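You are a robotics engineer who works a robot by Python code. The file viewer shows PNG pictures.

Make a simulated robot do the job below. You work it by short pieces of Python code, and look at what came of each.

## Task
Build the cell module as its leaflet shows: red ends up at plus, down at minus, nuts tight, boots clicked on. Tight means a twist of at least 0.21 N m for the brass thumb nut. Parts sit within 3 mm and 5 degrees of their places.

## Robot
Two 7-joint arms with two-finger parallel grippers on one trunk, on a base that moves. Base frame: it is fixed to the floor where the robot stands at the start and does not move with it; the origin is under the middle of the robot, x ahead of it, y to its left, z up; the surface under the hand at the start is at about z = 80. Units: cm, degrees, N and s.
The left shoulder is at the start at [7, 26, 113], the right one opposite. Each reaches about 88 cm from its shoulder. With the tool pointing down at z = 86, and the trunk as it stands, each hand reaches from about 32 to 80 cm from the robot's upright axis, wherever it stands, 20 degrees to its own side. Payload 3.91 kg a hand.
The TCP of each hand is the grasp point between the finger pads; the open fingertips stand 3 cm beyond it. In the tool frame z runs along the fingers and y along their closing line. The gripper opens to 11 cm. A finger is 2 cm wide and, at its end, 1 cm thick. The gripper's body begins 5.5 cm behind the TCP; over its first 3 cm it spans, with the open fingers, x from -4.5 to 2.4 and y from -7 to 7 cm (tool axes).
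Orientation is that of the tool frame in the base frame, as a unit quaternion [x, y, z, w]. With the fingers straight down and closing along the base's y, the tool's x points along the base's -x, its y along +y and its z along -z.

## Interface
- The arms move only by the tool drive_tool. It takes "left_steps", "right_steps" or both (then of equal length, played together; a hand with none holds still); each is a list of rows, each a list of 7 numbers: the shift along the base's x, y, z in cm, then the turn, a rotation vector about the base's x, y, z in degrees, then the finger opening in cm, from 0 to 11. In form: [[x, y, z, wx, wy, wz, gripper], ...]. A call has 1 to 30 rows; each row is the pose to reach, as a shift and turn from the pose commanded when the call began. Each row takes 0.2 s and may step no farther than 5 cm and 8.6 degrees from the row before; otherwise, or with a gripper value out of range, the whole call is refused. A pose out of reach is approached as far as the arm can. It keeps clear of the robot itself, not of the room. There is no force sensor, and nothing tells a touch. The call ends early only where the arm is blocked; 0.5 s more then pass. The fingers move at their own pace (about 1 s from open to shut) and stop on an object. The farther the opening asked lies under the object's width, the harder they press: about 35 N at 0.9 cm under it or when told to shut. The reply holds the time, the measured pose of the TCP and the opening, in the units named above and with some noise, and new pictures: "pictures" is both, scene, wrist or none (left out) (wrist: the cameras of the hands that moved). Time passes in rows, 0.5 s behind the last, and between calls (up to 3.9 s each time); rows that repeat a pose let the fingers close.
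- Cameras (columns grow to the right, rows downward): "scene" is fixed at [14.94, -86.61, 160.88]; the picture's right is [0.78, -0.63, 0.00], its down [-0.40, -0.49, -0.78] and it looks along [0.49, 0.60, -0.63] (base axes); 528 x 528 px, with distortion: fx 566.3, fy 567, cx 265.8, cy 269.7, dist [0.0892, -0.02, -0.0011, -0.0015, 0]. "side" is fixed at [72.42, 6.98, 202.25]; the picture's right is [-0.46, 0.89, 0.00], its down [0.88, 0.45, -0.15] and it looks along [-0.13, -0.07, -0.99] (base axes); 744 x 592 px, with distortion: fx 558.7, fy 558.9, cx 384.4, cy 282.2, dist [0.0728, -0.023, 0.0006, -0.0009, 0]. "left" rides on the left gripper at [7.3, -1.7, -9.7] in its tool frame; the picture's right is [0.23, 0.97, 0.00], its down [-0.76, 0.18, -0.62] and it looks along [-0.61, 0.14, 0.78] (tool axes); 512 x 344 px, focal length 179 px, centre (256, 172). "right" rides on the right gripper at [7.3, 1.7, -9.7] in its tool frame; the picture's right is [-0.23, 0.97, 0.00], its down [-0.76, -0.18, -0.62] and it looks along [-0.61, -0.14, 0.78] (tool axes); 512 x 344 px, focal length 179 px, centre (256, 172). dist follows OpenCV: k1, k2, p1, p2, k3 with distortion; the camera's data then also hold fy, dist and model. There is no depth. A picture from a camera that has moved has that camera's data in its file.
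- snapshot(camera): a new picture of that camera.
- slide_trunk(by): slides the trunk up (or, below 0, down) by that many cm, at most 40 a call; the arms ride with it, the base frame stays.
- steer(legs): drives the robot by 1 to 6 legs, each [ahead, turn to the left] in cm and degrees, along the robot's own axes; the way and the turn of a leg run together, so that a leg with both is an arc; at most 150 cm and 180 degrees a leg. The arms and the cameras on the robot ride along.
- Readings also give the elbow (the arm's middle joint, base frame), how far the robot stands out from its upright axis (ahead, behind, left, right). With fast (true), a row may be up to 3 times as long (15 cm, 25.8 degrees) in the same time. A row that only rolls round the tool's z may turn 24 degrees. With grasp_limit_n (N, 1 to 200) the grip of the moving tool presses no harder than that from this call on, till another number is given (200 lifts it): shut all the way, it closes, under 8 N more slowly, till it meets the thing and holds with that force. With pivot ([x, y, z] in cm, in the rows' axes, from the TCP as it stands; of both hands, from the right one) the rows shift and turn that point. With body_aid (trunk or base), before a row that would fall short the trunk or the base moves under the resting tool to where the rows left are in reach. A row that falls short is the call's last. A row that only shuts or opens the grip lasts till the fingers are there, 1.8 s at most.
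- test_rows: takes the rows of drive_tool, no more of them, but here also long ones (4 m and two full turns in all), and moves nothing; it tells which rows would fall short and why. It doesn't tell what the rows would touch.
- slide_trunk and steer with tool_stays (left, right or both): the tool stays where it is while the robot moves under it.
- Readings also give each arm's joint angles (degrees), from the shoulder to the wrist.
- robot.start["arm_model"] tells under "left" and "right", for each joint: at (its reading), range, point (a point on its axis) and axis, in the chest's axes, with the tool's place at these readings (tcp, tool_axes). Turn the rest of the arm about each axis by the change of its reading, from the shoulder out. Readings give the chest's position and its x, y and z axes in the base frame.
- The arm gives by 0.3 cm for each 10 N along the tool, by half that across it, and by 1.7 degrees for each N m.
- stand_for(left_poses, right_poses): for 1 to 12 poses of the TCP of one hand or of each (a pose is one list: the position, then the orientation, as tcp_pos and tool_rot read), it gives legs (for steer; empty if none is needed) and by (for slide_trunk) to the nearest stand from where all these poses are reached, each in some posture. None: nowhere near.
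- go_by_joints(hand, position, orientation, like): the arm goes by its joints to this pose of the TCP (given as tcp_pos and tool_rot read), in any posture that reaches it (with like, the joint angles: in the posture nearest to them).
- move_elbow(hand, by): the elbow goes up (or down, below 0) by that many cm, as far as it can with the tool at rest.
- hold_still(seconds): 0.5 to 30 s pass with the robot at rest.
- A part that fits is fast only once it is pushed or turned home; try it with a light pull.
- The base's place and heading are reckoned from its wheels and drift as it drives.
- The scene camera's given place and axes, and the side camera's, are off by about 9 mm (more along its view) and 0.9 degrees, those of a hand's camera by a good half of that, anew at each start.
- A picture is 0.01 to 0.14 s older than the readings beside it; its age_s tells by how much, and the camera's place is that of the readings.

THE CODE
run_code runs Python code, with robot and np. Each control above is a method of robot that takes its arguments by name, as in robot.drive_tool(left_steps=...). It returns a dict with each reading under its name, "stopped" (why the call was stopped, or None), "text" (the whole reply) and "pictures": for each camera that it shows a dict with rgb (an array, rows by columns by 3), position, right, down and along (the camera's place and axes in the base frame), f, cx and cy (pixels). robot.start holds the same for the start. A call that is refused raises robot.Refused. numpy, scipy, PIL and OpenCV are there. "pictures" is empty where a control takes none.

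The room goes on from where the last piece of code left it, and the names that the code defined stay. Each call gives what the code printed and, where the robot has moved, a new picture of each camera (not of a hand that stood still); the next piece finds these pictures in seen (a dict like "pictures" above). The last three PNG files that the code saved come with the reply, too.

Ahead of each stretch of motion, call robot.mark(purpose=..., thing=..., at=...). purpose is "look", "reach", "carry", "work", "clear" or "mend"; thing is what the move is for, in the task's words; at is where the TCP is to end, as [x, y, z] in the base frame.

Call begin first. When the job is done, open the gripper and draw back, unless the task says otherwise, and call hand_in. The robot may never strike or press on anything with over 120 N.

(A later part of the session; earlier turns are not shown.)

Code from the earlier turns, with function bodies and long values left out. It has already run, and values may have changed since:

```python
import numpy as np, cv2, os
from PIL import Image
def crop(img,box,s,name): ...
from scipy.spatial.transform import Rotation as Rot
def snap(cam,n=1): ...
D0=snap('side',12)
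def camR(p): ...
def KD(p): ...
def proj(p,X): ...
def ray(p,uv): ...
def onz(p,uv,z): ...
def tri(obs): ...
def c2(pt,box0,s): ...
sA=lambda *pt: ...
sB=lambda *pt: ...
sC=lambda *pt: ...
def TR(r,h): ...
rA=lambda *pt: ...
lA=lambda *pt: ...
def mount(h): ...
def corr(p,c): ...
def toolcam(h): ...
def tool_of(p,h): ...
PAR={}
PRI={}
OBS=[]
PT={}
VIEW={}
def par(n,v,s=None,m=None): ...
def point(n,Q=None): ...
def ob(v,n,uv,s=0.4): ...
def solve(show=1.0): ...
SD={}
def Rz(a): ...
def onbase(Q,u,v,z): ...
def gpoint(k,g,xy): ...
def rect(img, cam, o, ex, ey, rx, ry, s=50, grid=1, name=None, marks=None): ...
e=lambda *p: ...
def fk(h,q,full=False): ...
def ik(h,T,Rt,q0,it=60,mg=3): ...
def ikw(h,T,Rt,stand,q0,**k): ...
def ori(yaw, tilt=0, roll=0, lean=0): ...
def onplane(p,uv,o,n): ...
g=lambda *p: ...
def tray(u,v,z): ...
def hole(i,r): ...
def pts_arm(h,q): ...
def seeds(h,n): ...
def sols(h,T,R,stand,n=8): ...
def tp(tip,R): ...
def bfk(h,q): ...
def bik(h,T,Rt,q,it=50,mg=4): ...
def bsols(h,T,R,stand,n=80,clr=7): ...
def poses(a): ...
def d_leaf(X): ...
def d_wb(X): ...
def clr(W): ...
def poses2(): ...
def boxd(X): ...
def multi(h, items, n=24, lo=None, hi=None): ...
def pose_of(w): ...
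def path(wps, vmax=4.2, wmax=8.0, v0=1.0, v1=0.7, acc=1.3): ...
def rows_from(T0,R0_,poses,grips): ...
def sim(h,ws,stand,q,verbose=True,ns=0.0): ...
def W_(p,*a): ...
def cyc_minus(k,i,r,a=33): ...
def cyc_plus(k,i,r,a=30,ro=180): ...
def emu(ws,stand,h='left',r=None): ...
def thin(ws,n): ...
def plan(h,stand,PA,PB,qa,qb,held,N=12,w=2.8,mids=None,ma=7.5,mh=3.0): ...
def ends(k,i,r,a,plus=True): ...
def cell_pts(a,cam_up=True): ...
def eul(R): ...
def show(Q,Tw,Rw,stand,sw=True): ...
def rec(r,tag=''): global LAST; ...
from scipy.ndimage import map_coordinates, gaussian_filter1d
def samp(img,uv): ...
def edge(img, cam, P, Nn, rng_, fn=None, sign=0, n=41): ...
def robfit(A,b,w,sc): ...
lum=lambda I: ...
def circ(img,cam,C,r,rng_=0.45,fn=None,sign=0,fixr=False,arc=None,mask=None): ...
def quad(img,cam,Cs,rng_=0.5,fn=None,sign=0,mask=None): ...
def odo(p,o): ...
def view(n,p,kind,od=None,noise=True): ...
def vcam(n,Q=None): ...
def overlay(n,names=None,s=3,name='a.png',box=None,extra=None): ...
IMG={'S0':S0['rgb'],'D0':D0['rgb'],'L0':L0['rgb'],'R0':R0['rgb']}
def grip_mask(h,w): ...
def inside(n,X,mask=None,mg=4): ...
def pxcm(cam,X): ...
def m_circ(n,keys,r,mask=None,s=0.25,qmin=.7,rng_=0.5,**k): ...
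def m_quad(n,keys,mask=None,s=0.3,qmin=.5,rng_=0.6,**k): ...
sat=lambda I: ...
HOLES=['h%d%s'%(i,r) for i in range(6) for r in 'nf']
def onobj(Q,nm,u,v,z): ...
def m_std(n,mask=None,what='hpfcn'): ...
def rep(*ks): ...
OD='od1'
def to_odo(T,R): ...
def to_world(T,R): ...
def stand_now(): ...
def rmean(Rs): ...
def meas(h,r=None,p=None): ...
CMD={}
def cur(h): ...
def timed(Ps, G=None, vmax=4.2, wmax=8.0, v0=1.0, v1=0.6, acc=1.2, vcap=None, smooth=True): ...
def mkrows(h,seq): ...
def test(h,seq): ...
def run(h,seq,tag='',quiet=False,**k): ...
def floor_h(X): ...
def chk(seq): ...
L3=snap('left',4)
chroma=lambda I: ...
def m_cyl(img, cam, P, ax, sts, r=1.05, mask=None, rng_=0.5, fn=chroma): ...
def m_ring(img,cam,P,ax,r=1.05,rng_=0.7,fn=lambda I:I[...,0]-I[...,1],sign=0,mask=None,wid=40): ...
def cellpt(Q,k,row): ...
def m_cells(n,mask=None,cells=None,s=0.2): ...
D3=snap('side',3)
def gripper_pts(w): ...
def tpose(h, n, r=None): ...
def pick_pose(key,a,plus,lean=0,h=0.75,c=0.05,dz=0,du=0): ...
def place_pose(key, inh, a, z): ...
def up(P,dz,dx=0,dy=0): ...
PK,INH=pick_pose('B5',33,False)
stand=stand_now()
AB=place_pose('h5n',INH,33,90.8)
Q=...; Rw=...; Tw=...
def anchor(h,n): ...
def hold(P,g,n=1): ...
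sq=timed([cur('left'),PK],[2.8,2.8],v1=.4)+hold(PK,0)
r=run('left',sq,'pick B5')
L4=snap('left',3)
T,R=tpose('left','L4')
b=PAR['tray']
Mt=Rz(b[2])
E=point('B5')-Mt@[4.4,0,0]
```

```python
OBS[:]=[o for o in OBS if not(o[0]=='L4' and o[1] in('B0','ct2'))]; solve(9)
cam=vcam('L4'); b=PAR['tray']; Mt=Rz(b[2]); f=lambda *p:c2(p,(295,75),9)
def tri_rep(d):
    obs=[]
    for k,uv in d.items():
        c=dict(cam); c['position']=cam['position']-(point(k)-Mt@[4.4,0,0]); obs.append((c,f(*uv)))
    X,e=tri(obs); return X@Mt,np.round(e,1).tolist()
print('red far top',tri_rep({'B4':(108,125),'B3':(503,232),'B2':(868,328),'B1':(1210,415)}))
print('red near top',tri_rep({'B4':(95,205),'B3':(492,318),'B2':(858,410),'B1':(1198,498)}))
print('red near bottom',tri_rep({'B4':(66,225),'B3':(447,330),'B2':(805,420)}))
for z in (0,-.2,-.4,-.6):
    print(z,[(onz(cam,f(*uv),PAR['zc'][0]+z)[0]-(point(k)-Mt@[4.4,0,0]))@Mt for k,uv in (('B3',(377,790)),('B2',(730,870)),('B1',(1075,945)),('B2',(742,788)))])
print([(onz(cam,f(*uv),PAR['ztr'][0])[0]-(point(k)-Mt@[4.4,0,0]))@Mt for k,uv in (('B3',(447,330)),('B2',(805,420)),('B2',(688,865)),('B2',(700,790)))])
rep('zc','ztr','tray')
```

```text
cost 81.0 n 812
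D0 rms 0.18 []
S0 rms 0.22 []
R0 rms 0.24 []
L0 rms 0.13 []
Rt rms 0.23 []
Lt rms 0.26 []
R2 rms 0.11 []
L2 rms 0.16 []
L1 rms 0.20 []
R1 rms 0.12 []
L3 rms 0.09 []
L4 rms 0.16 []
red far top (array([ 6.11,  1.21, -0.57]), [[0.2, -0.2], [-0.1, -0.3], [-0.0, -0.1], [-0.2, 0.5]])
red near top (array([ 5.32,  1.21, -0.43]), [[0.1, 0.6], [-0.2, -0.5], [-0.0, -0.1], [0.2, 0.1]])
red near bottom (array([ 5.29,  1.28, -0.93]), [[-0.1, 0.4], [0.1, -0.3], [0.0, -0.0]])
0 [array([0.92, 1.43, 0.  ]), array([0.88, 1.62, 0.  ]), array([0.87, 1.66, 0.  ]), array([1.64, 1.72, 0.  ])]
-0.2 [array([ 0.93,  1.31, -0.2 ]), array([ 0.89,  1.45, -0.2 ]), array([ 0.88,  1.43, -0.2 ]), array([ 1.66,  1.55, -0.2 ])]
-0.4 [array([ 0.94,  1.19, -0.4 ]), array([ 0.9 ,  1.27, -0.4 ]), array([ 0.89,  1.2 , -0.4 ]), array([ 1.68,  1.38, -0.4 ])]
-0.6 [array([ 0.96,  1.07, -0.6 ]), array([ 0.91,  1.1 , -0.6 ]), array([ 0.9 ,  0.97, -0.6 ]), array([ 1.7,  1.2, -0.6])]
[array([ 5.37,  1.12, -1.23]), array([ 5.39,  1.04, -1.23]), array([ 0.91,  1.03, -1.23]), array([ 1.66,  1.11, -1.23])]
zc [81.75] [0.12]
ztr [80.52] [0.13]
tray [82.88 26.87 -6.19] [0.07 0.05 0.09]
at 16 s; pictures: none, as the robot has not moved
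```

```python
AM_=39
anchor('left','L4')
PK,INH=pick_pose('B5',AM_,False,h=.85,c=2.45); print(PK[0],INH)
P0=cur('left'); mid=((P0[0]+PK[0])/2+[0,0,.9],rmean([P0[1],PK[1]]))
robot.mark(purpose='mend',thing='cell',at=[float(x) for x in PK[0]])
sq=hold(P0,2.85)+timed([P0,up(P0,.7,.2),mid,up(PK,.6),PK],[2.85]*5,v1=.3)+hold(PK,2.85)+hold(PK,0)
r=run('left',sq,'regrip B5'); L5=snap('left',3); view('L5',L5,'left','od1'); r5=r
crop(L5['rgb'],(180,50,380,230),6,'a.png')
```

```text
[85.34 36.19 83.86] (array([-2.37, -0.  ,  0.8 ]), array([0.78, 0.  , 0.63]))
regrip B5 t 18.5 n 7 err [ 0.12 -0.28  0.01] [0.14 0.06 0.22] grip 1.97 q [77, 86, -148, 108, 16, -40, -65] chest z 129.72
at 19 s; pictures: scene, left, side, a.png
```

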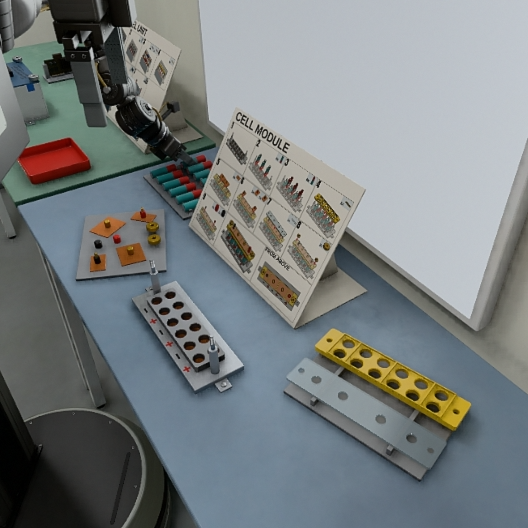

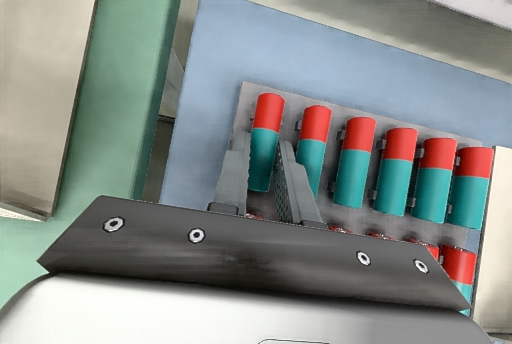

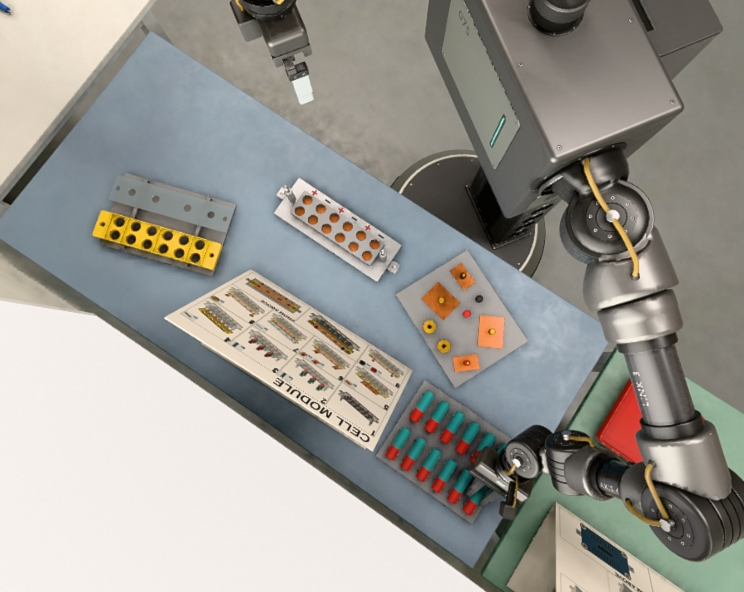

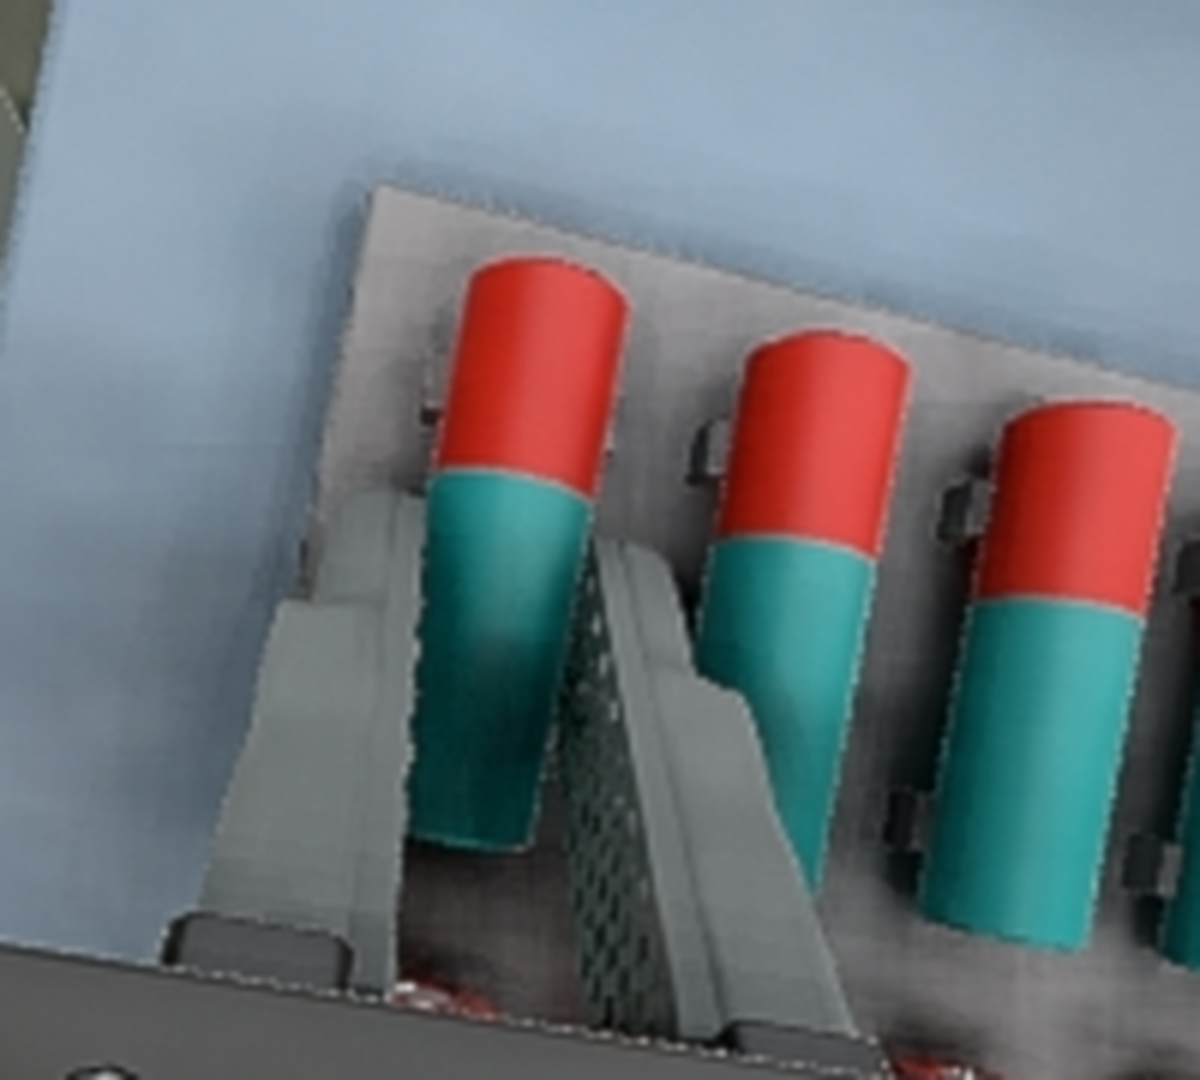

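```python
D5=snap('side',3); view('D5',D5,'side')
def shift_between(imA,imB,cam,o,rx,ry,s=20,ex=(0,1,0),ey=(1,0,0),camB=None,fn=chroma):
    a=fn(rect(imA,cam,o,ex,ey,rx,ry,s,grid=0).astype(np.float32)); b=fn(rect(imB,camB or cam,o,ex,ey,rx,ry,s,grid=0).astype(np.float32))
    M=np.eye(2,3,dtype=np.float32); cc,M=cv2.findTransformECC(a,b,M,cv2.MOTION_EUCLIDEAN,(3,100,1e-6),None,5)
    c=np.array([a.shape[1]/2,a.shape[0]/2,1]); d=(M@c-c[:2])/s
    return d[0]*np.array(ex)+d[1]*np.array(ey),np.degrees(np.arctan2(M[1,0],M[0,0])),cc
Mt=Rz(PAR['tray'][2])
print(shift_between(D0['rgb'],D5['rgb'],vcam('D0'),point('A1'),(-6,9),(-5.5,12.5),ex=Mt[:,1],ey=Mt[:,0]))
print(shift_between(D0['rgb'],D3['rgb'],vcam('D0'),point('A1'),(-6,9),(-5.5,12.5),ex=Mt[:,1],ey=Mt[:,0]))
print(shift_between(D0['rgb'],D5['rgb'],vcam('D0'),point('h2n'),(-8,12),(-3,6),ex=Mt[:,1],ey=Mt[:,0]))
print(tpose('left','L5')[0]-PK[0],tool_of(L5,'left')[0],LAST['left_tcp_pos'],tool_of(seen['left'],'left')[0] if 'left' in seen else None)
```

```text
(array([-0.03, -0.19,  0.  ]), np.float32(0.050175034), 0.997418611520861)
(array([0., 0., 0.]), np.float32(0.007433745), 0.9971883782049393)
(array([0.  , 0.02, 0.  ]), np.float32(0.061468158), 0.9931763165317631)
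[ 0.05 -0.25 -0.  ] [84.55 36.68 83.85] [84.69, 36.62, 83.87] [84.55 36.68 83.85]
at 19 s; pictures: none, as the robot has not moved
```

```python
anchor('left','L5')
def place_pose(key,inh,z,yaw=0,du=0,dv=0):
    top,d=inh; a=np.degrees(np.arctan2(d[2],d[0])); R=ori(PAR['base'][2]+yaw,a-90,180); v=R@d; w=np.cross(v,[0,0,-1]); n=np.linalg.norm(w)
    if n>1e-9: R=Rot.from_rotvec(w/n*np.arcsin(n)).as_matrix()@R
    B=point(key).copy(); B[2]=z; B+=Rz(PAR['base'][2])@[dv,du,0]; return B-R@(top+7*d),R
def held(inh): return np.array([inh[0]+inh[1]*s for s in (0,2.3,4.6,7)])
def inhand_fit(img,inh,plus,w=2.0,h='left',verbose=True):
    # checks the held cell in the hand camera: ring and end offsets along the axis, side offsets
    cam=vcam('Lt'); top,d=inh; ring=top+d*(2.6 if plus else 4.4); mk=grip_mask(h,w+.2)
    dr=m_ring(img,cam,ring,d,wid=25); db=m_ring(img,cam,top+7*d,d,fn=None,wid=25,rng_=.5); dt=m_ring(img,cam,top,d,fn=None,wid=25,rng_=.5)
    n,e=m_cyl(img,cam,top,d,np.linspace(5,6.7,10),rng_=.35,fn=None)
    side=[np.median(o[k]) if k.any() else np.nan for o,k in e]
    if verbose: print('in hand: top %s ring %s bottom %s side'%tuple(None if x is None else round(float(x),2) for x in (dt,dr,db)),np.array(side),'n',n)
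    return dt,dr,db,side,n
inhand_fit(L5['rgb'],INH,False)
stand=stand_now(); AB=place_pose('h5n',INH,90.8,-12); HV=place_pose('h5n',INH,83.0,-12); P0=cur('left')
QA=[75,97,-127,121,-12,-43,-60]; QB=[85,30,-120,95,-45,45,20]; MM=[[90,85,-125,130,-40,-20,-30],[90,55,-120,125,-50,15,0]]
Q,Tw,Rw=plan('left',stand,up(P0,4),AB,QA,QB,held(INH),N=14,mids=MM,ma=8.5)
Ps=[P0,up(P0,1.5)]+list(zip(Tw,Rw))[1:-1]+[up(AB,-1.2),up(HV,3),HV]
sq=timed(Ps,np.zeros(len(Ps)),v1=.5,vcap=[1,1.5]+[4.2]*12+[2,2,1]); print(len(sq),test('left',sq)); chk(sq)
for T,R,g in sq: print(T+R@INH[0],T+R@(INH[0]+7*INH[1]))
```

```text
in hand: top -0.12 ring -0.07 bottom -0.1 side [-0.05 -0.01] n [-0.09 -0.99  0.11]
cost 87 len 56 turn 146 margins [78, 39, 22, 20, 44, 70, 105] arm-leaf 10.7 wb 18.3 hand-leaf 2.9 hand-wb 9.1 floor 0.2
25 every row is in reach
hand-leaf 2.4 hand-wb 12.1 zmin 82.0 J6-leaf 10.6 J6-wb 23.9
[84.06 36.08 82.89] [91.02 35.34 82.9 ]
[83.65 35.52 84.45] [90.61 34.78 84.37]
[82.42 33.84 85.64] [89.37 33.12 85.28]
[80.67 31.52 86.48] [87.59 30.77 85.71]
[78.77 29.09 86.96] [85.6  28.25 85.68]
[76.79 26.65 87.57] [83.48 25.65 85.74]
[74.76 24.22 88.28] [81.21 22.99 85.86]
[72.7  21.81 89.08] [78.82 20.29 86.05]
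[70.61 19.42 89.95] [76.29 17.55 86.31]
[68.5  17.05 90.87] [73.62 14.79 86.66]
[66.42 14.72 91.84] [70.86 12.1  87.1 ]
[64.4  12.44 92.81] [68.06  9.51 87.6 ]
[62.46 10.18 93.76] [65.26  7.03 88.17]
[60.63  7.96 94.64] [62.57  4.74 88.74]
[58.94  5.77 95.44] [60.08  2.65 89.27]
[57.38  3.55 96.13] [57.82  0.72 89.74]
[55.87  1.29 96.71] [55.78 -1.1  90.13]
[54.38 -1.04 97.19] [54.01 -2.84 90.43]
[52.89 -3.42 97.57] [52.46 -4.54 90.68]
[51.47 -5.68 97.4 ] [51.21 -6.13 90.42]
[50.48 -7.21 96.76] [50.47 -7.22 89.76]
[50.44 -7.26 94.8 ] [50.44 -7.26 87.8 ]
[50.44 -7.26 92.82] [50.44 -7.26 85.82]
[50.44 -7.26 91.05] [50.44 -7.26 84.05]
[50.44 -7.26 90.  ] [50.44 -7.26 83.  ]
at 19 s; pictures: scene, side
```

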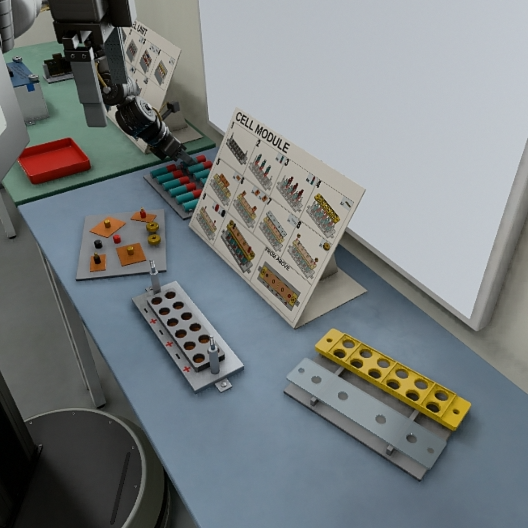

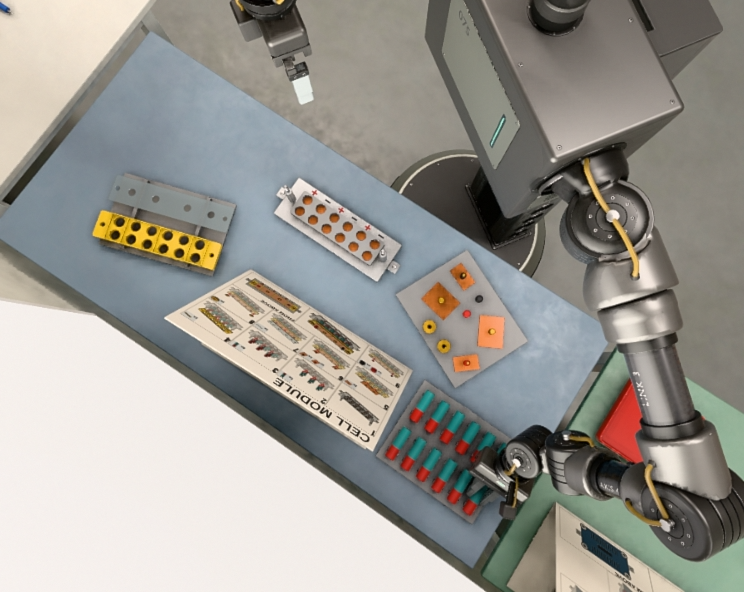

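```python
def floor_h(X):
    b=PAR['base']; Y=(X-[b[0],b[1],0])@Rz(b[2]); dx=np.maximum(0,np.abs(Y[...,0])-3); dy=np.maximum(0,np.abs(Y[...,1])-11)
    dp=np.maximum(0,np.hypot(Y[...,0],np.abs(Y[...,1])-12.2)-2)
    return np.maximum(np.maximum(84.6,90.0-1.0*np.hypot(dx,dy)),91.7-0.8*dp)
def carry(P0,key,inh,yaw=0,QA=QA,MM=MM,zh=83.0,lift=4,zab=91.8,mh=3.3,**k):
    AB=place_pose(key,inh,zab,yaw,**k); HV=place_pose(key,inh,zh,yaw,**k)
    Q,Tw,Rw=plan('left',stand_now(),up(P0,lift),AB,QA,QB,held(inh),N=14,mids=MM,ma=8.5,mh=mh)
    Ps=[P0,up(P0,1.8)]+list(zip(Tw,Rw))[1:-1]+[up(AB,-1.5),up(HV,3),HV]
    return timed(Ps,np.zeros(len(Ps)),v1=.5,vcap=[1,1.6]+[4.2]*12+[2,2.2,1]),HV
INH=(INH[0]-0.1*INH[1],INH[1])
sq,HV=carry(cur('left'),'h5n',INH,-12); print(len(sq),test('left',sq)); chk(sq)
robot.mark(purpose='carry',thing='cell',at=[float(x) for x in HV[0]])
r=run('left',sq,'carry B5'); L6=snap('left',3); S6=snap('scene',4); D6=snap('side',2); r6=r
view('L6',L6,'left','od1'); view('S6',S6,'scene'); view('D6',D6,'side')
crop(L6['rgb'],(120,20,420,220),5,'a.png'); crop(S6['rgb'],(120,230,260,405),7,'b.png')
```

```text
cost 89 len 56 turn 137 margins [81, 42, 22, 19, 33, 71, 105] arm-leaf 11.6 wb 18.4 hand-leaf 3.0 hand-wb 9.2 floor 0.1
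24 every row is in reach
hand-leaf 3.0 hand-wb 12.1 zmin 82.1 J6-leaf 11.6 J6-wb 23.9
carry B5 t 23.8 n 24 err [ 0.03  0.24 -0.08] [-0.27 -0.16  0.02] grip 1.97 q [77, 15, -116, 87, -56, 39, 5] chest z 129.84
at 24 s; pictures: scene, left, side, a.png, b.png
```

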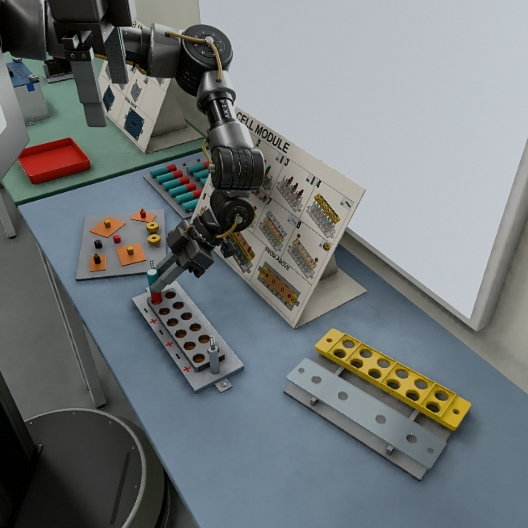

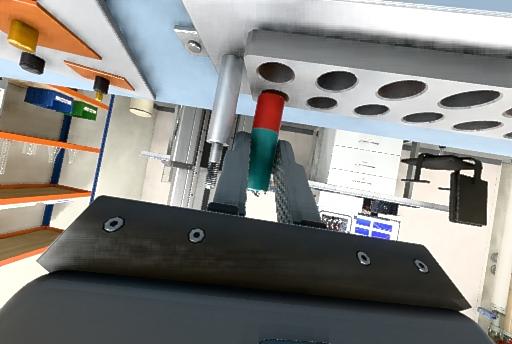

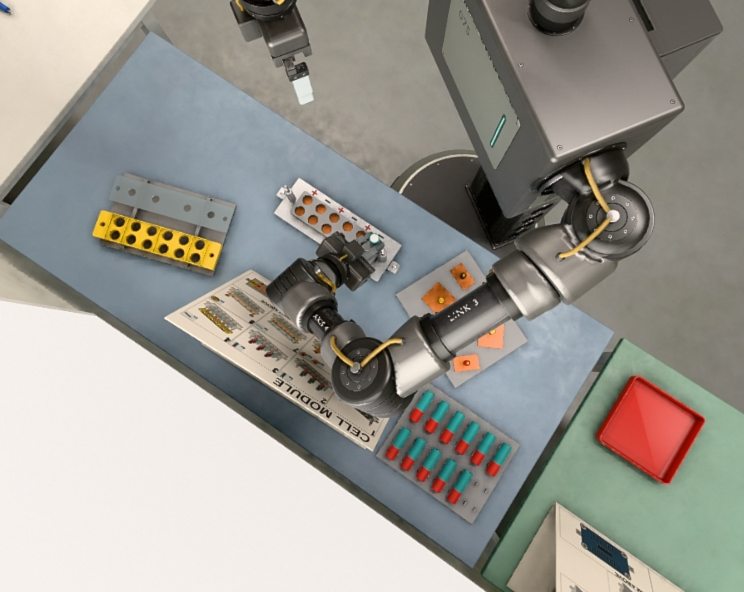

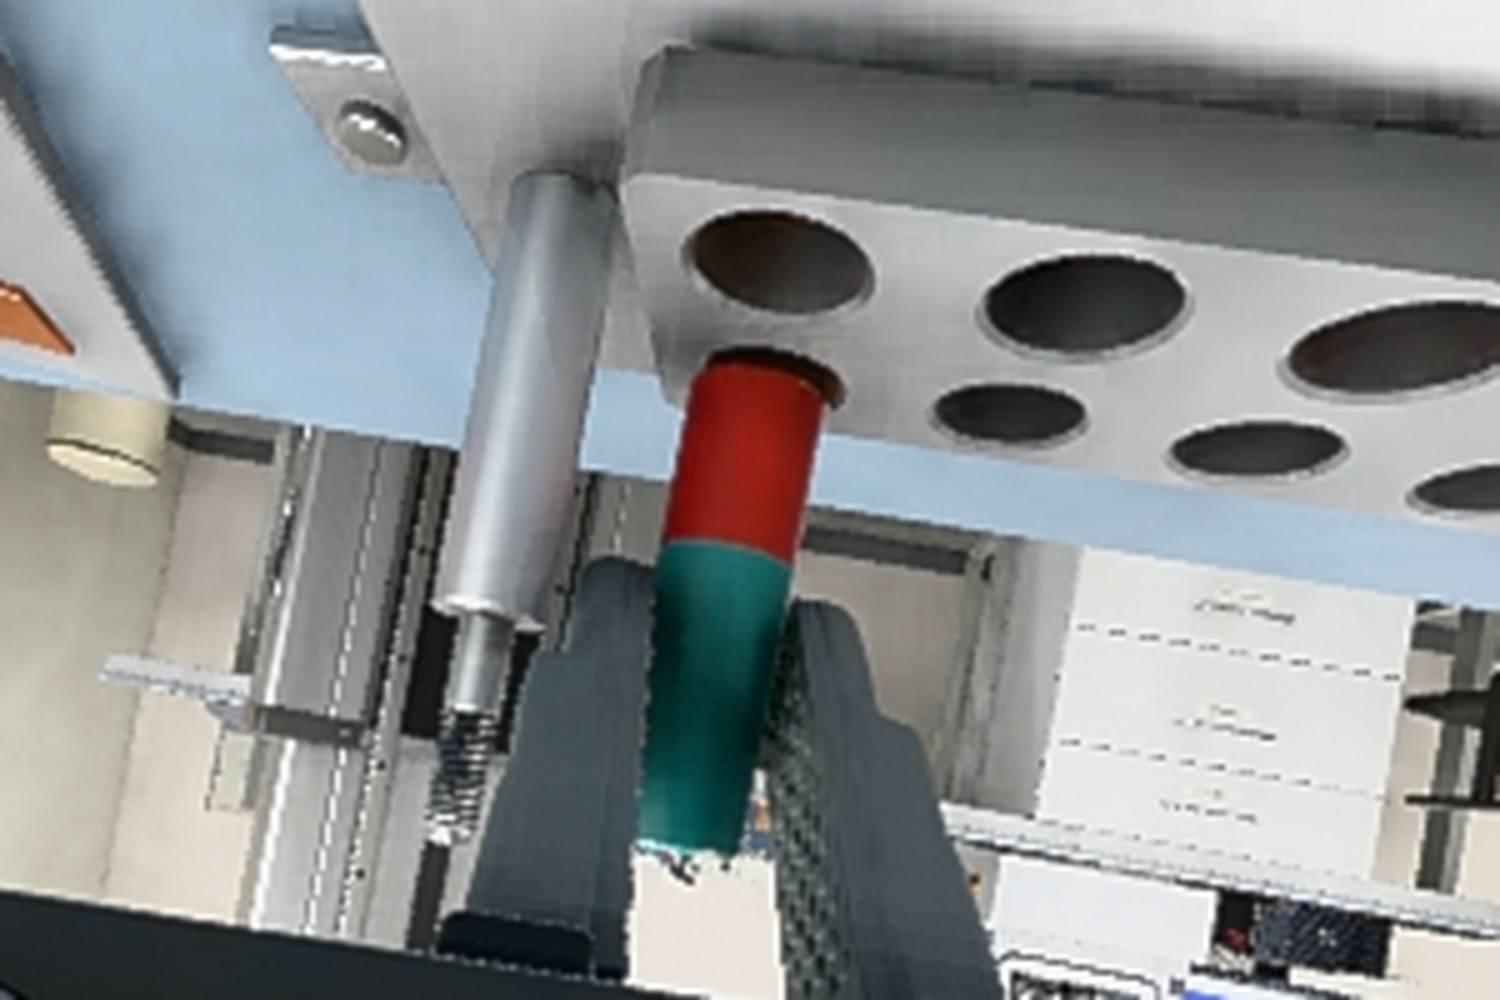

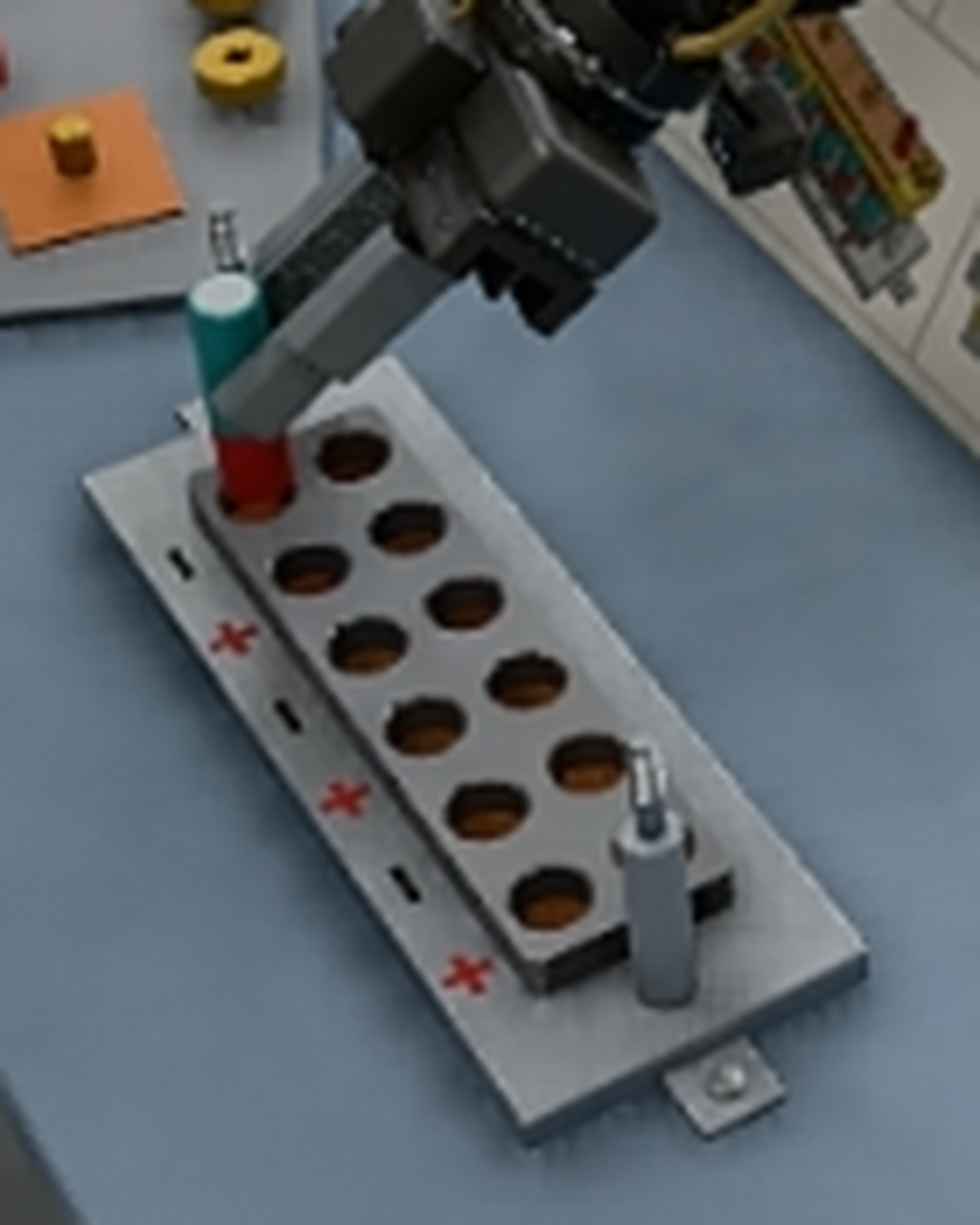

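```python
cam=vcam('L6'); b=PAR['base']; Mb=Rz(b[2])
mk=[((i-2.5)*PAR['pitch'][0],s*PAR['pitch'][1]/2,r_) for i in range(6) for s in (-1,1) for r_ in (1.1,1.25)]
rect(L6['rgb'],cam,[b[0],b[1],PAR['zh'][0]],Mb[:,1],Mb[:,0],(-4,12),(-4,4),90,name='a.png',marks=mk)
crop(L6['rgb'],(235,50,375,130),10,'b.png')
inhand_fit(L6['rgb'],INH,False); T,R=tpose('left','L6'); print(T-HV[0],np.degrees(Rot.from_matrix(R@HV[1].T).as_rotvec()), (T+R@(INH[0]+7*INH[1])-point('h5n'))@Mb)
```

```text
in hand: top 0.09 ring 0.03 bottom 0.27 side [-0.03 -0.01] n [-0.09 -0.99  0.11]
[-0.    0.19 -0.07] [-0.25 -0.07 -0.07] [-0.01  0.17  0.52]
at 24 s; pictures: a.png, b.png
```

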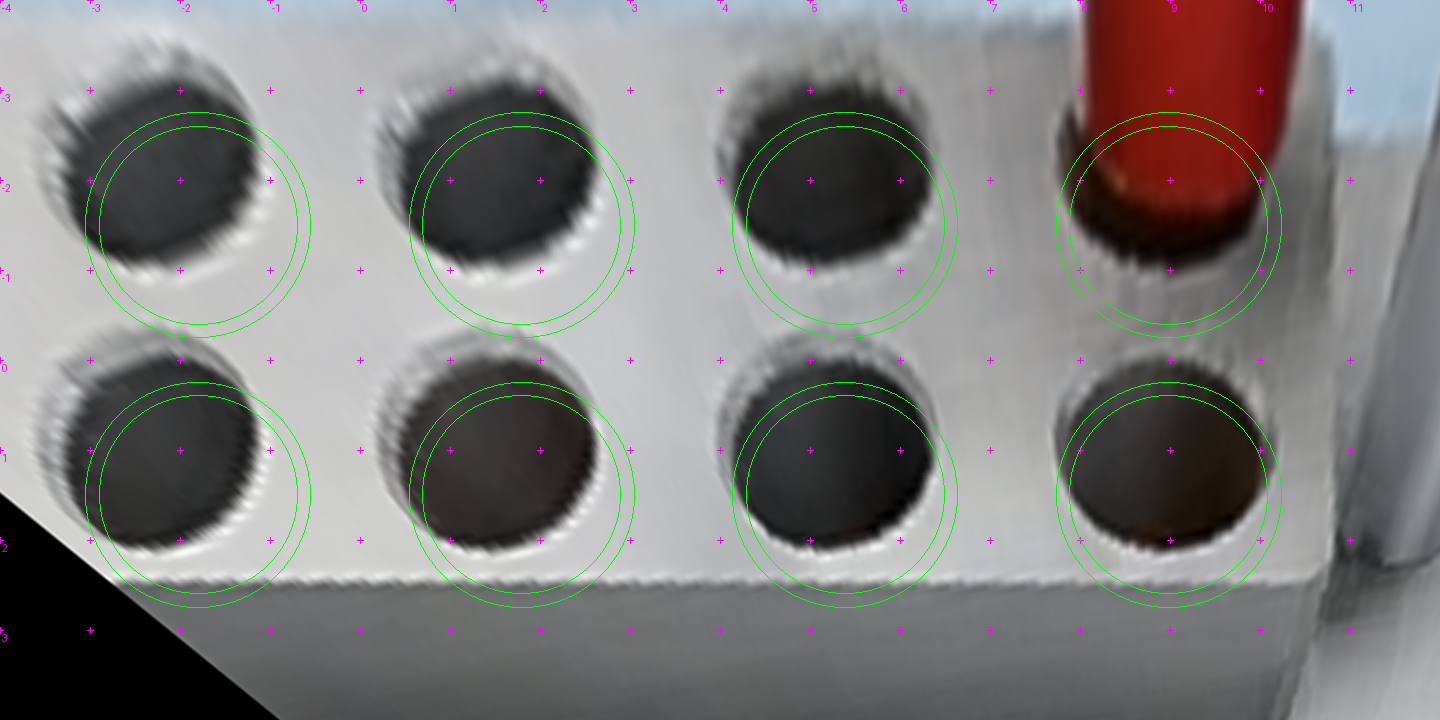

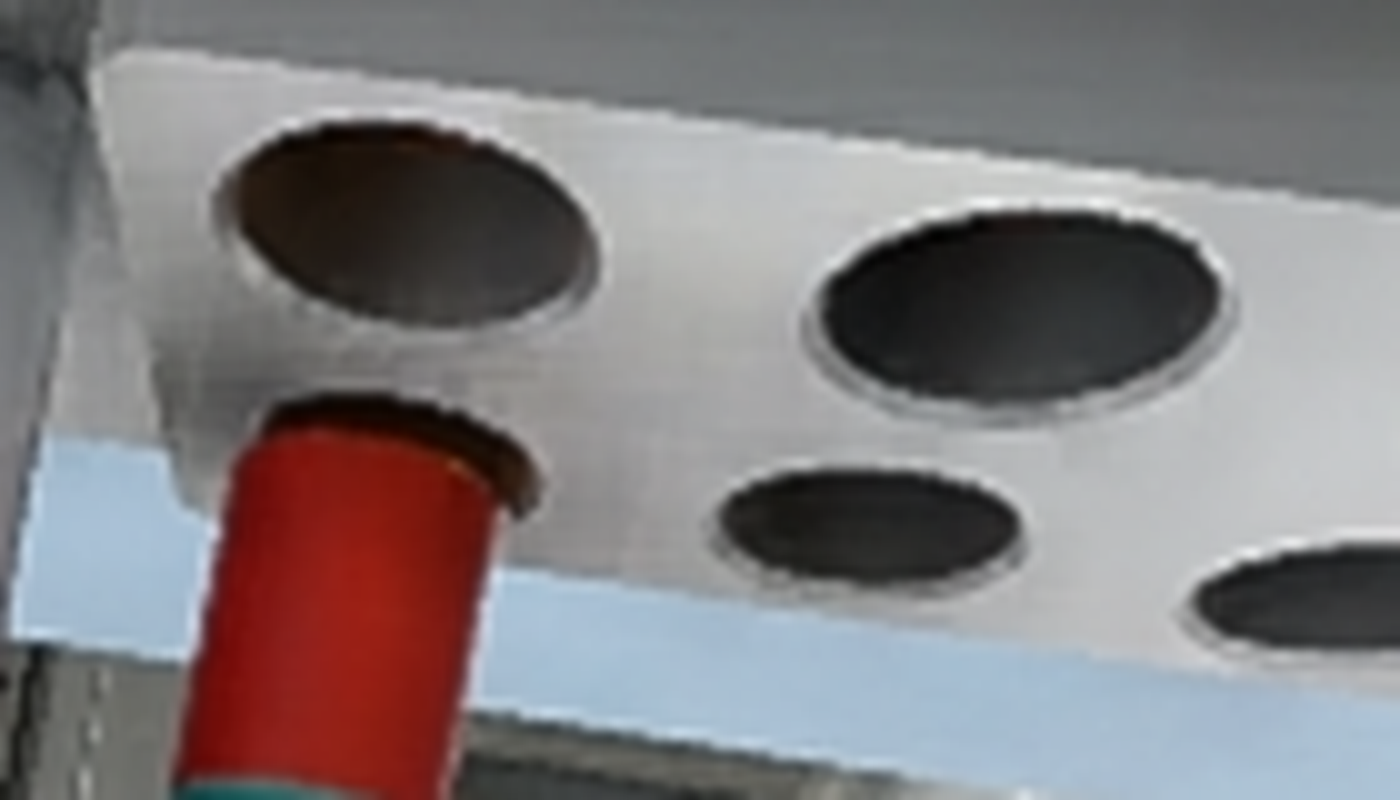

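```python
src10='''
EXT={}
def rob(e): return np.sign(e)*np.sqrt(8*(np.sqrt(1+e*e/4)-1))
def solve(show=1.2,free=None,quiet=False):
    names=list(PAR) if free is None else list(free); sz=[len(PAR[n]) for n in names]; ix=np.cumsum([0]+sz)
    def un(x):
        Q=dict(PAR); Q.update({n:x[ix[i]:ix[i+1]] for i,n in enumerate(names)}); return Q
    class Spy(dict):
        def __getitem__(s,k): s.used.add(k); return dict.__getitem__(s,k)
    byv={}
    for o in OBS: byv.setdefault(o[0],[]).append(o)
    blocks=[]
    for v,os_ in byv.items():
        uv=np.array([o[2] for o in os_]); sg=np.array([o[3] for o in os_])[:,None]
        blocks.append((v,lambda Q,v=v,os_=os_,uv=uv,sg=sg:rob((proj(vcam(v,Q),[point(o[1],Q) for o in os_])-uv)/sg).ravel()))
    for k,fn in EXT.items(): blocks.append((k,lambda Q,fn=fn:rob(fn(Q))))
    for n,(m,s) in PRI.items():
        if n in PAR: blocks.append((None,lambda Q,n=n,m=m,s=s:(Q[n]-m)/s))
    B=[]
    for k,fn in blocks:
        sp=Spy(PAR); sp.used=set(); fn(sp); u=[i for i,n in enumerate(names) if n in sp.used]
        if u: B.append((k,fn,np.concatenate([np.arange(ix[i],ix[i+1]) for i in u])))
    res=lambda x:np.concatenate([fn(un(x)) for k,fn,c in B])
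    def jac(x):
        Js=[]
        for k,fn,c in B:
            r0=fn(un(x)); J=np.zeros((len(r0),len(x)))
            for j in c:
                y=x.copy(); y[j]+=1e-4; J[:,j]=(fn(un(y))-r0)/1e-4
            Js.append(J)
        return np.concatenate(Js)
    x=np.concatenate([PAR[n] for n in names]); r=res(x); lam=1e-6
    for it in range(12):
        J=jac(x); H=J.T@J; g=J.T@r
        for tr in range(8):
            dx=-np.linalg.solve(H+lam*np.diag(np.diag(H))+1e-6*np.eye(len(x)),g); r2=res(x+dx)
            if r2@r2<=r@r: break
            lam*=20
        else: break
        x=x+dx; d=r@r-r2@r2; r=r2; lam=max(lam/10,1e-8)
        if d<0.02: break
    Q=un(x); PAR.update({k:Q[k].copy() for k in names}); sd=np.sqrt(np.diag(np.linalg.pinv(H))); SD.update({n:sd[ix[i]:ix[i+1]] for i,n in enumerate(names)})
    if quiet: return
    print('cost %.1f n %d'%(r@r/2,len(r)),' '.join('%s:%.2f'%(k,np.sqrt((fn(PAR)**2).mean())) for k,fn,c in B if k))
    for v,os_ in byv.items():
        e=proj(vcam(v),[point(o[1]) for o in os_])-np.array([o[2] for o in os_]); bad=[(o[1],np.round(a,1).tolist()) for o,a in zip(os_,e) if np.abs(a).max()>show]
        if bad and free is None: print(v,bad)
def rims(n,keys,mask=None,rng_=2.5,s=0.5):
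    # edge points of the dark mouth of each socket: outer chamfer edge on the near side, inner edge on the far side
    cam=vcam(n); UV=[];K=[];F=[];SC=[]; ro,ri,ch=PAR['rim']; zt=PAR['ztop'][0]
    for key in keys:
        C=point(key); a0=np.arctan2(*(cam['position']-C)[1::-1])
        for far,an in ((0,np.linspace(-55,55,7)),(1,np.linspace(95,265,10))):
            a=a0+np.radians(an); Nn=np.c_[np.cos(a),np.sin(a),0*a]; P=np.r_[C[:2],zt-ch*far]+(ri if far else ro)*Nn
            uv=proj(cam,P); t=proj(cam,P+.01*np.c_[-Nn[:,1],Nn[:,0],0*a])-uv; t/=np.linalg.norm(t,axis=1)[:,None]; m=np.c_[t[:,1],-t[:,0]]
            sc=((proj(cam,P+.01*Nn)-uv)*m).sum(1)*100; m*=np.sign(sc)[:,None]; sc=np.abs(sc)
            ss=np.linspace(-rng_,rng_,41); I=lum(samp(IMG[n],uv[:,None]+ss[None,:,None]*m[:,None])); g=np.gradient(gaussian_filter1d(I,1.5,axis=1,mode='nearest'),axis=1)
            i=g.argmax(1); ok=inside(n,P,mask)&(i>2)&(i<38)&(I[:,:8].mean(1)<0.6*I[:,-8:].mean(1))
            for j in np.where(ok)[0]:
                w=np.maximum(g[j]-.4*g[j].max(),0)*(np.abs(ss-ss[i[j]])<1.3); UV.append(uv[j]+m[j]*(w@ss)/w.sum()); K.append(key); F.append(far); SC.append(sc[j])
    UV=np.array(UV); F=np.array(F); SC=np.array(SC); ks=sorted(set(K)); ki=np.array([ks.index(k) for k in K]); VIEWR[n]=UV
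    def fn(Q):
        cam=vcam(n,Q); v=ray(cam,UV); z=Q['ztop'][0]-Q['rim'][2]*F; X=cam['position']+v*((z-cam['position'][2])/v[:,2])[:,None]
        C=np.array([point(k,Q) for k in ks])[ki]
        return ((np.linalg.norm((X-C)[:,:2],axis=1)-np.where(F,Q['rim'][1],Q['rim'][0]))*SC+Q['ebias'][0])/s
    EXT['rim'+n]=fn; return len(UV)
VIEWR={}
'''
exec(src10)
par('rim',[1.25,1.12,0.15],[.1,.05,.08]); par('ztop',82.62); par('ebias',0.2,.2)
m20=grip_mask('left',2.0)
free=[k for k in HOLES if k!='h5n']
print(rims('L6',free,m20,3.5)); solve(free=['ztop','rim','v_L6','ebias']); print(rims('L6',free,m20,2.5)); solve()
rep('c_left','od1','base','pitch','zh','ztop','rim','ebias','v_L6','zc','ztr')
overlay('L6',[],5,'a.png',(230,40,512,150),extra=[np.r_[point(k)[:2],PAR['ztop']]+PAR['rim'][0]*np.c_[np.cos(np.arange(0,6.28,.15)),np.sin(np.arange(0,6.28,.15)),np.zeros(42)] for k in HOLES])
```

```text
95
cost 14.5 n 105 rimL6:0.51
140
cost 127.9 n 968 D0:0.37 S0:0.45 R0:0.49 L0:0.37 Rt:0.27 Lt:0.40 R2:0.30 L2:0.36 L1:0.45 R1:0.42 L3:0.35 L4:0.75 rimL6:0.79
S0 [('lf_tl', [1.4, -0.0])]
c_left [-0.25 -0.05  0.6   0.15  0.59  0.36] [0.03 0.04 0.06 0.07 0.07 0.05]
od1 [ 0.31 -0.19 -0.8 ] [0.06 0.06 0.06]
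base [ 51.   -16.38  -6.1 ] [0.05 0.05 0.09]
pitch [3.59 2.99] [0.01 0.01]
zh [82.49] [0.09]
ztop [82.72] [0.06]
rim [1.16 1.09 0.07] [0.02 0.01 0.02]
ebias [0.28] [0.15]
v_L6 [-0.02 -0.   -0.01 -0.02  0.    0.05] [0.03 0.04 0.04 0.06 0.05 0.05]
zc [81.82] [0.08]
ztr [80.61] [0.1]
at 24 s; pictures: a.png
```

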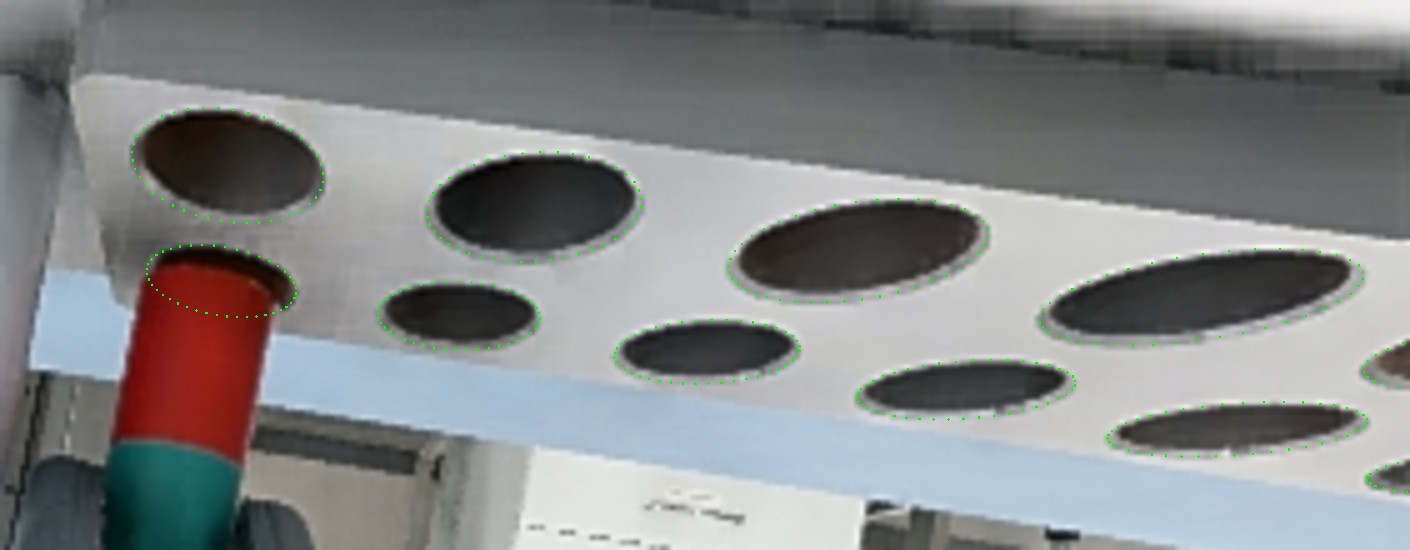

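```python
src11='''
def cam_tool(n,h='left'):
    # tool pose (world) that goes with the fitted camera of view n
    c=vcam(n); ct=vcam('Lt' if h=='left' else 'Rt'); R=camR(c).T@camR(ct); return c['position']-R@ct['position'],R
def ring_pts(C,ax,r,n=40):
    e1=np.cross(ax,[1,0,0.3]); e1/=np.linalg.norm(e1); e2=np.cross(ax,e1); a=np.linspace(0,2*np.pi,n,endpoint=False)
    return C+r*(np.cos(a)[:,None]*e1+np.sin(a)[:,None]*e2)
def cyl_pts(top,d,cam,r=1.05,L=7):
    n=np.cross(d,top-cam['position']); n/=np.linalg.norm(n); s=np.linspace(0,L,25)[:,None]
    return [ring_pts(top,d,r),ring_pts(top+L*d,d,r),top+s*d+r*n,top+s*d-r*n]
def zoom(n,X,half,s,name,extra):
    u,v=np.round(proj(vcam(n),X)[0]).astype(int); h,w=IMG[n].shape[:2]
    overlay(n,[],s,name,(max(0,u-half),max(0,v-half),min(w,u+half),min(h,v+half)),extra)
def side_by_side(names,out):
    ims=[Image.open(n).convert('RGB') for n in names]; W=sum(i.width for i in ims); H=max(i.height for i in ims); o=Image.new('RGB',(W,H)); x=0
    for i in ims: o.paste(i,(x,0)); x+=i.width
    for n in names: os.remove(n)
    o.save(out)
def look_cell(nl,ns,nd,inh,key,plus=False):
    T,R=cam_tool(nl); top=T+R@inh[0]; d=R@inh[1]; Mb=Rz(PAR['base'][2]); H=np.r_[point(key)[:2],PAR['ztop']]
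    print('model: bottom',(top+7*d-H)@Mb,'top',(top-H)@Mb)
    for n,sts in ((nl,np.linspace(4.9,6.6,10)),(ns,np.linspace(5.2,6.6,8)),(ns,np.linspace(.3,1.3,8))):
        nn,e=m_cyl(IMG[n],vcam(n),top,d,sts,rng_=.4,fn=None); s=[np.median(o[k]) if k.sum()>2 else np.nan for o,k in e]
        print(n,'at %.1f'%np.mean(sts),'dir',nn@Mb,'edges',np.array(s),'shift %.3f'%((s[0]-s[1])/2))
    for n in (ns,nd):
        c=circ(IMG[n],vcam(n),top,.85,.45,fn=lambda I:I[...,0],sign=-1) if not plus else None
        if c: print(n,'top disc',(c[0]-top)@Mb,'r %.2f q %.2f'%c[1:])
    for i,(n,hf,s) in enumerate(((nl,62,5),(ns,28,11),(nd,22,14))): zoom(n,top+3.5*d,hf,s,'t%d.png'%i,cyl_pts(top,d,vcam(n))+[ring_pts(H,np.array([0,0,1.]),1.18)])
    side_by_side(['t0.png','t1.png','t2.png'],'a.png')
    return top,d
'''
exec(src11)
top,d=look_cell('L6','S6','D6',INH,'h5n')
print(cam_tool('L6')[0]-tpose('left','L6')[0])
```

```text
model: bottom [-0.02  0.2   0.21] top [-0.03  0.23  7.21]
L6 at 5.8 dir [ 0.07  1.   -0.  ] edges [-0.03  0.01] shift -0.020
S6 at 5.9 dir [ 0.95 -0.3   0.  ] edges [ 0.12 -0.24] shift 0.180
S6 at 0.8 dir [ 0.95 -0.3   0.  ] edges [-0.06 -0.19] shift 0.065
S6 top disc [ 0.13 -0.25  0.  ] r 0.88 q 1.00
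D6 top disc [ 0.25 -0.01  0.  ] r 0.89 q 0.98
[-0.02 -0.03  0.  ]
at 24 s; pictures: a.png
```

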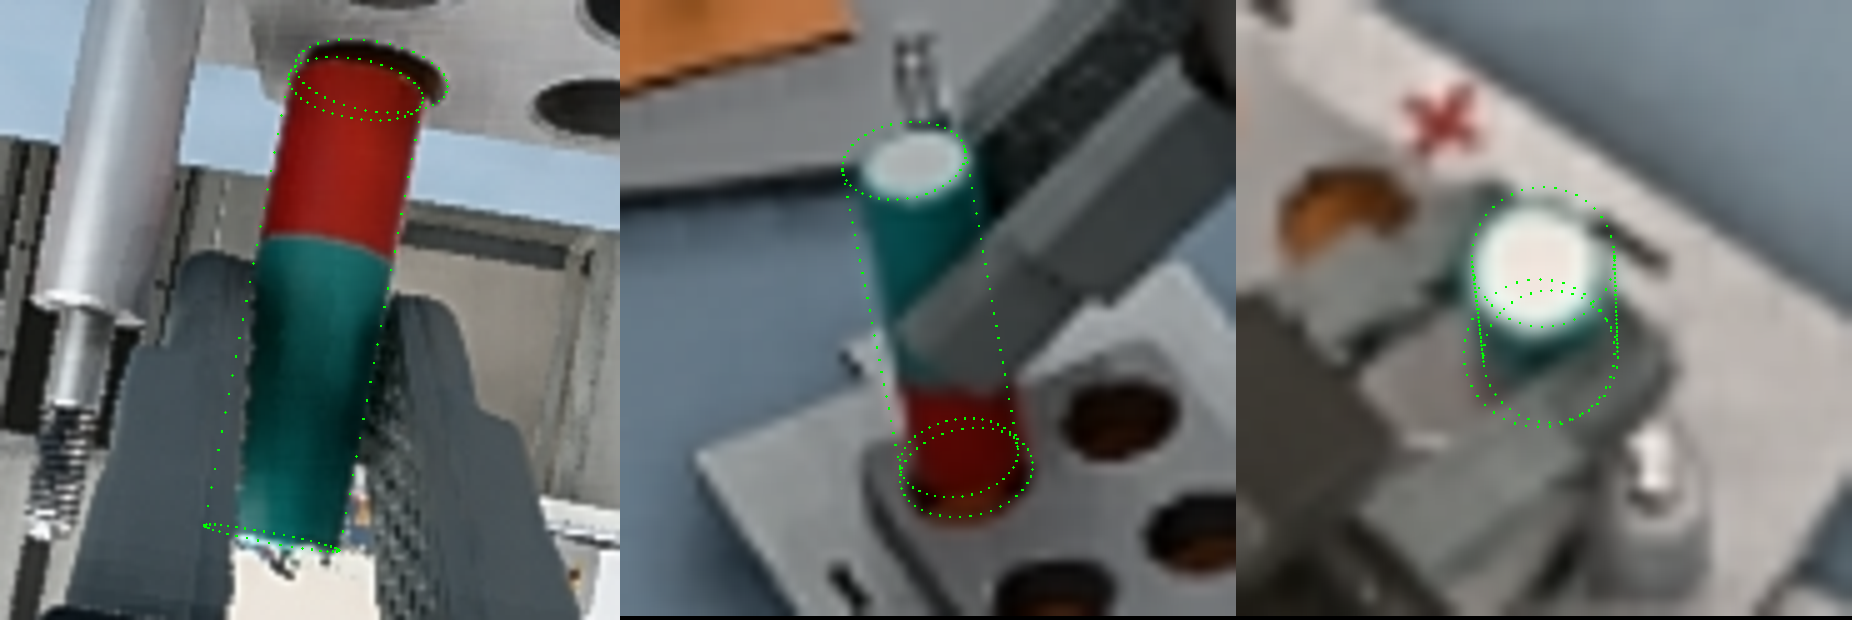

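```python
Mb=Rz(PAR['base'][2])
P0=cur('left'); P1=(P0[0]+Mb@[-.17,-.18,0],P0[1]); P2=up(P1,-.55)
robot.mark(purpose='carry',thing='cell',at=[float(x) for x in up(P1,-1.35)[0]])
T6,R6=cam_tool('L6')
r=run('left',hold(P1,0)+hold(up(P1,-.2),0)+hold(P2,0),'enter')
def grab(tag,ns=3,nd=2,h='left'):
    c='L' if h=='left' else 'R'
    view(c+tag,snap(h,2),h,OD)
    if ns: view('S'+tag,snap('scene',ns),'scene')
    if nd: view('D'+tag,snap('side',nd),'side')
def locate(n,keys,w=2.0):
    m=grip_mask('left',w); rims(n,keys,m,3); solve(free=['v_'+n],quiet=True); k=rims(n,keys,m,2.2); solve(free=['v_'+n]); print('rim pts',k,'v',PAR['v_'+n])
grab('7'); locate('L7',free)
T7,R7=cam_tool('L7'); print('moved',(T7-T6)@Mb,np.degrees(Rot.from_matrix(R7@R6.T).as_rotvec()))
INH2=(INH[0]+0.19*(R6.T@Mb[:,0]),INH[1])
look_cell('L7','S7','D7',INH2,'h5n');
```

```text
enter t 24.7 n 3 err [ 0.05  0.02 -0.15] [-0.17 -0.18 -0.03] grip 1.97 q [76, 15, -116, 86, -56, 39, 4] chest z 129.85
cost 25.1 n 147 rimL7:0.57
rim pts 141 v [ 0.   -0.    0.08  0.01  0.02  0.04]
moved [-0.14 -0.22 -0.45] [-0.   -0.03 -0.04]
model: bottom [ 0.03 -0.01 -0.24] top [0.01 0.01 6.76]
L7 at 5.8 dir [ 0.08  1.   -0.  ] edges [-0.07 -0.  ] shift -0.032
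S7 at 5.9 dir [ 0.95 -0.3   0.  ] edges [-0.06 -0.04] shift -0.009
S7 at 0.8 dir [ 0.95 -0.3   0.  ] edges [-0.07 -0.2 ] shift 0.063
S7 top disc [-0.07 -0.22  0.  ] r 0.90 q 1.00
D7 top disc [ 0.04 -0.02  0.  ] r 0.88 q 1.00
at 25 s; pictures: scene, left, side, a.png
```

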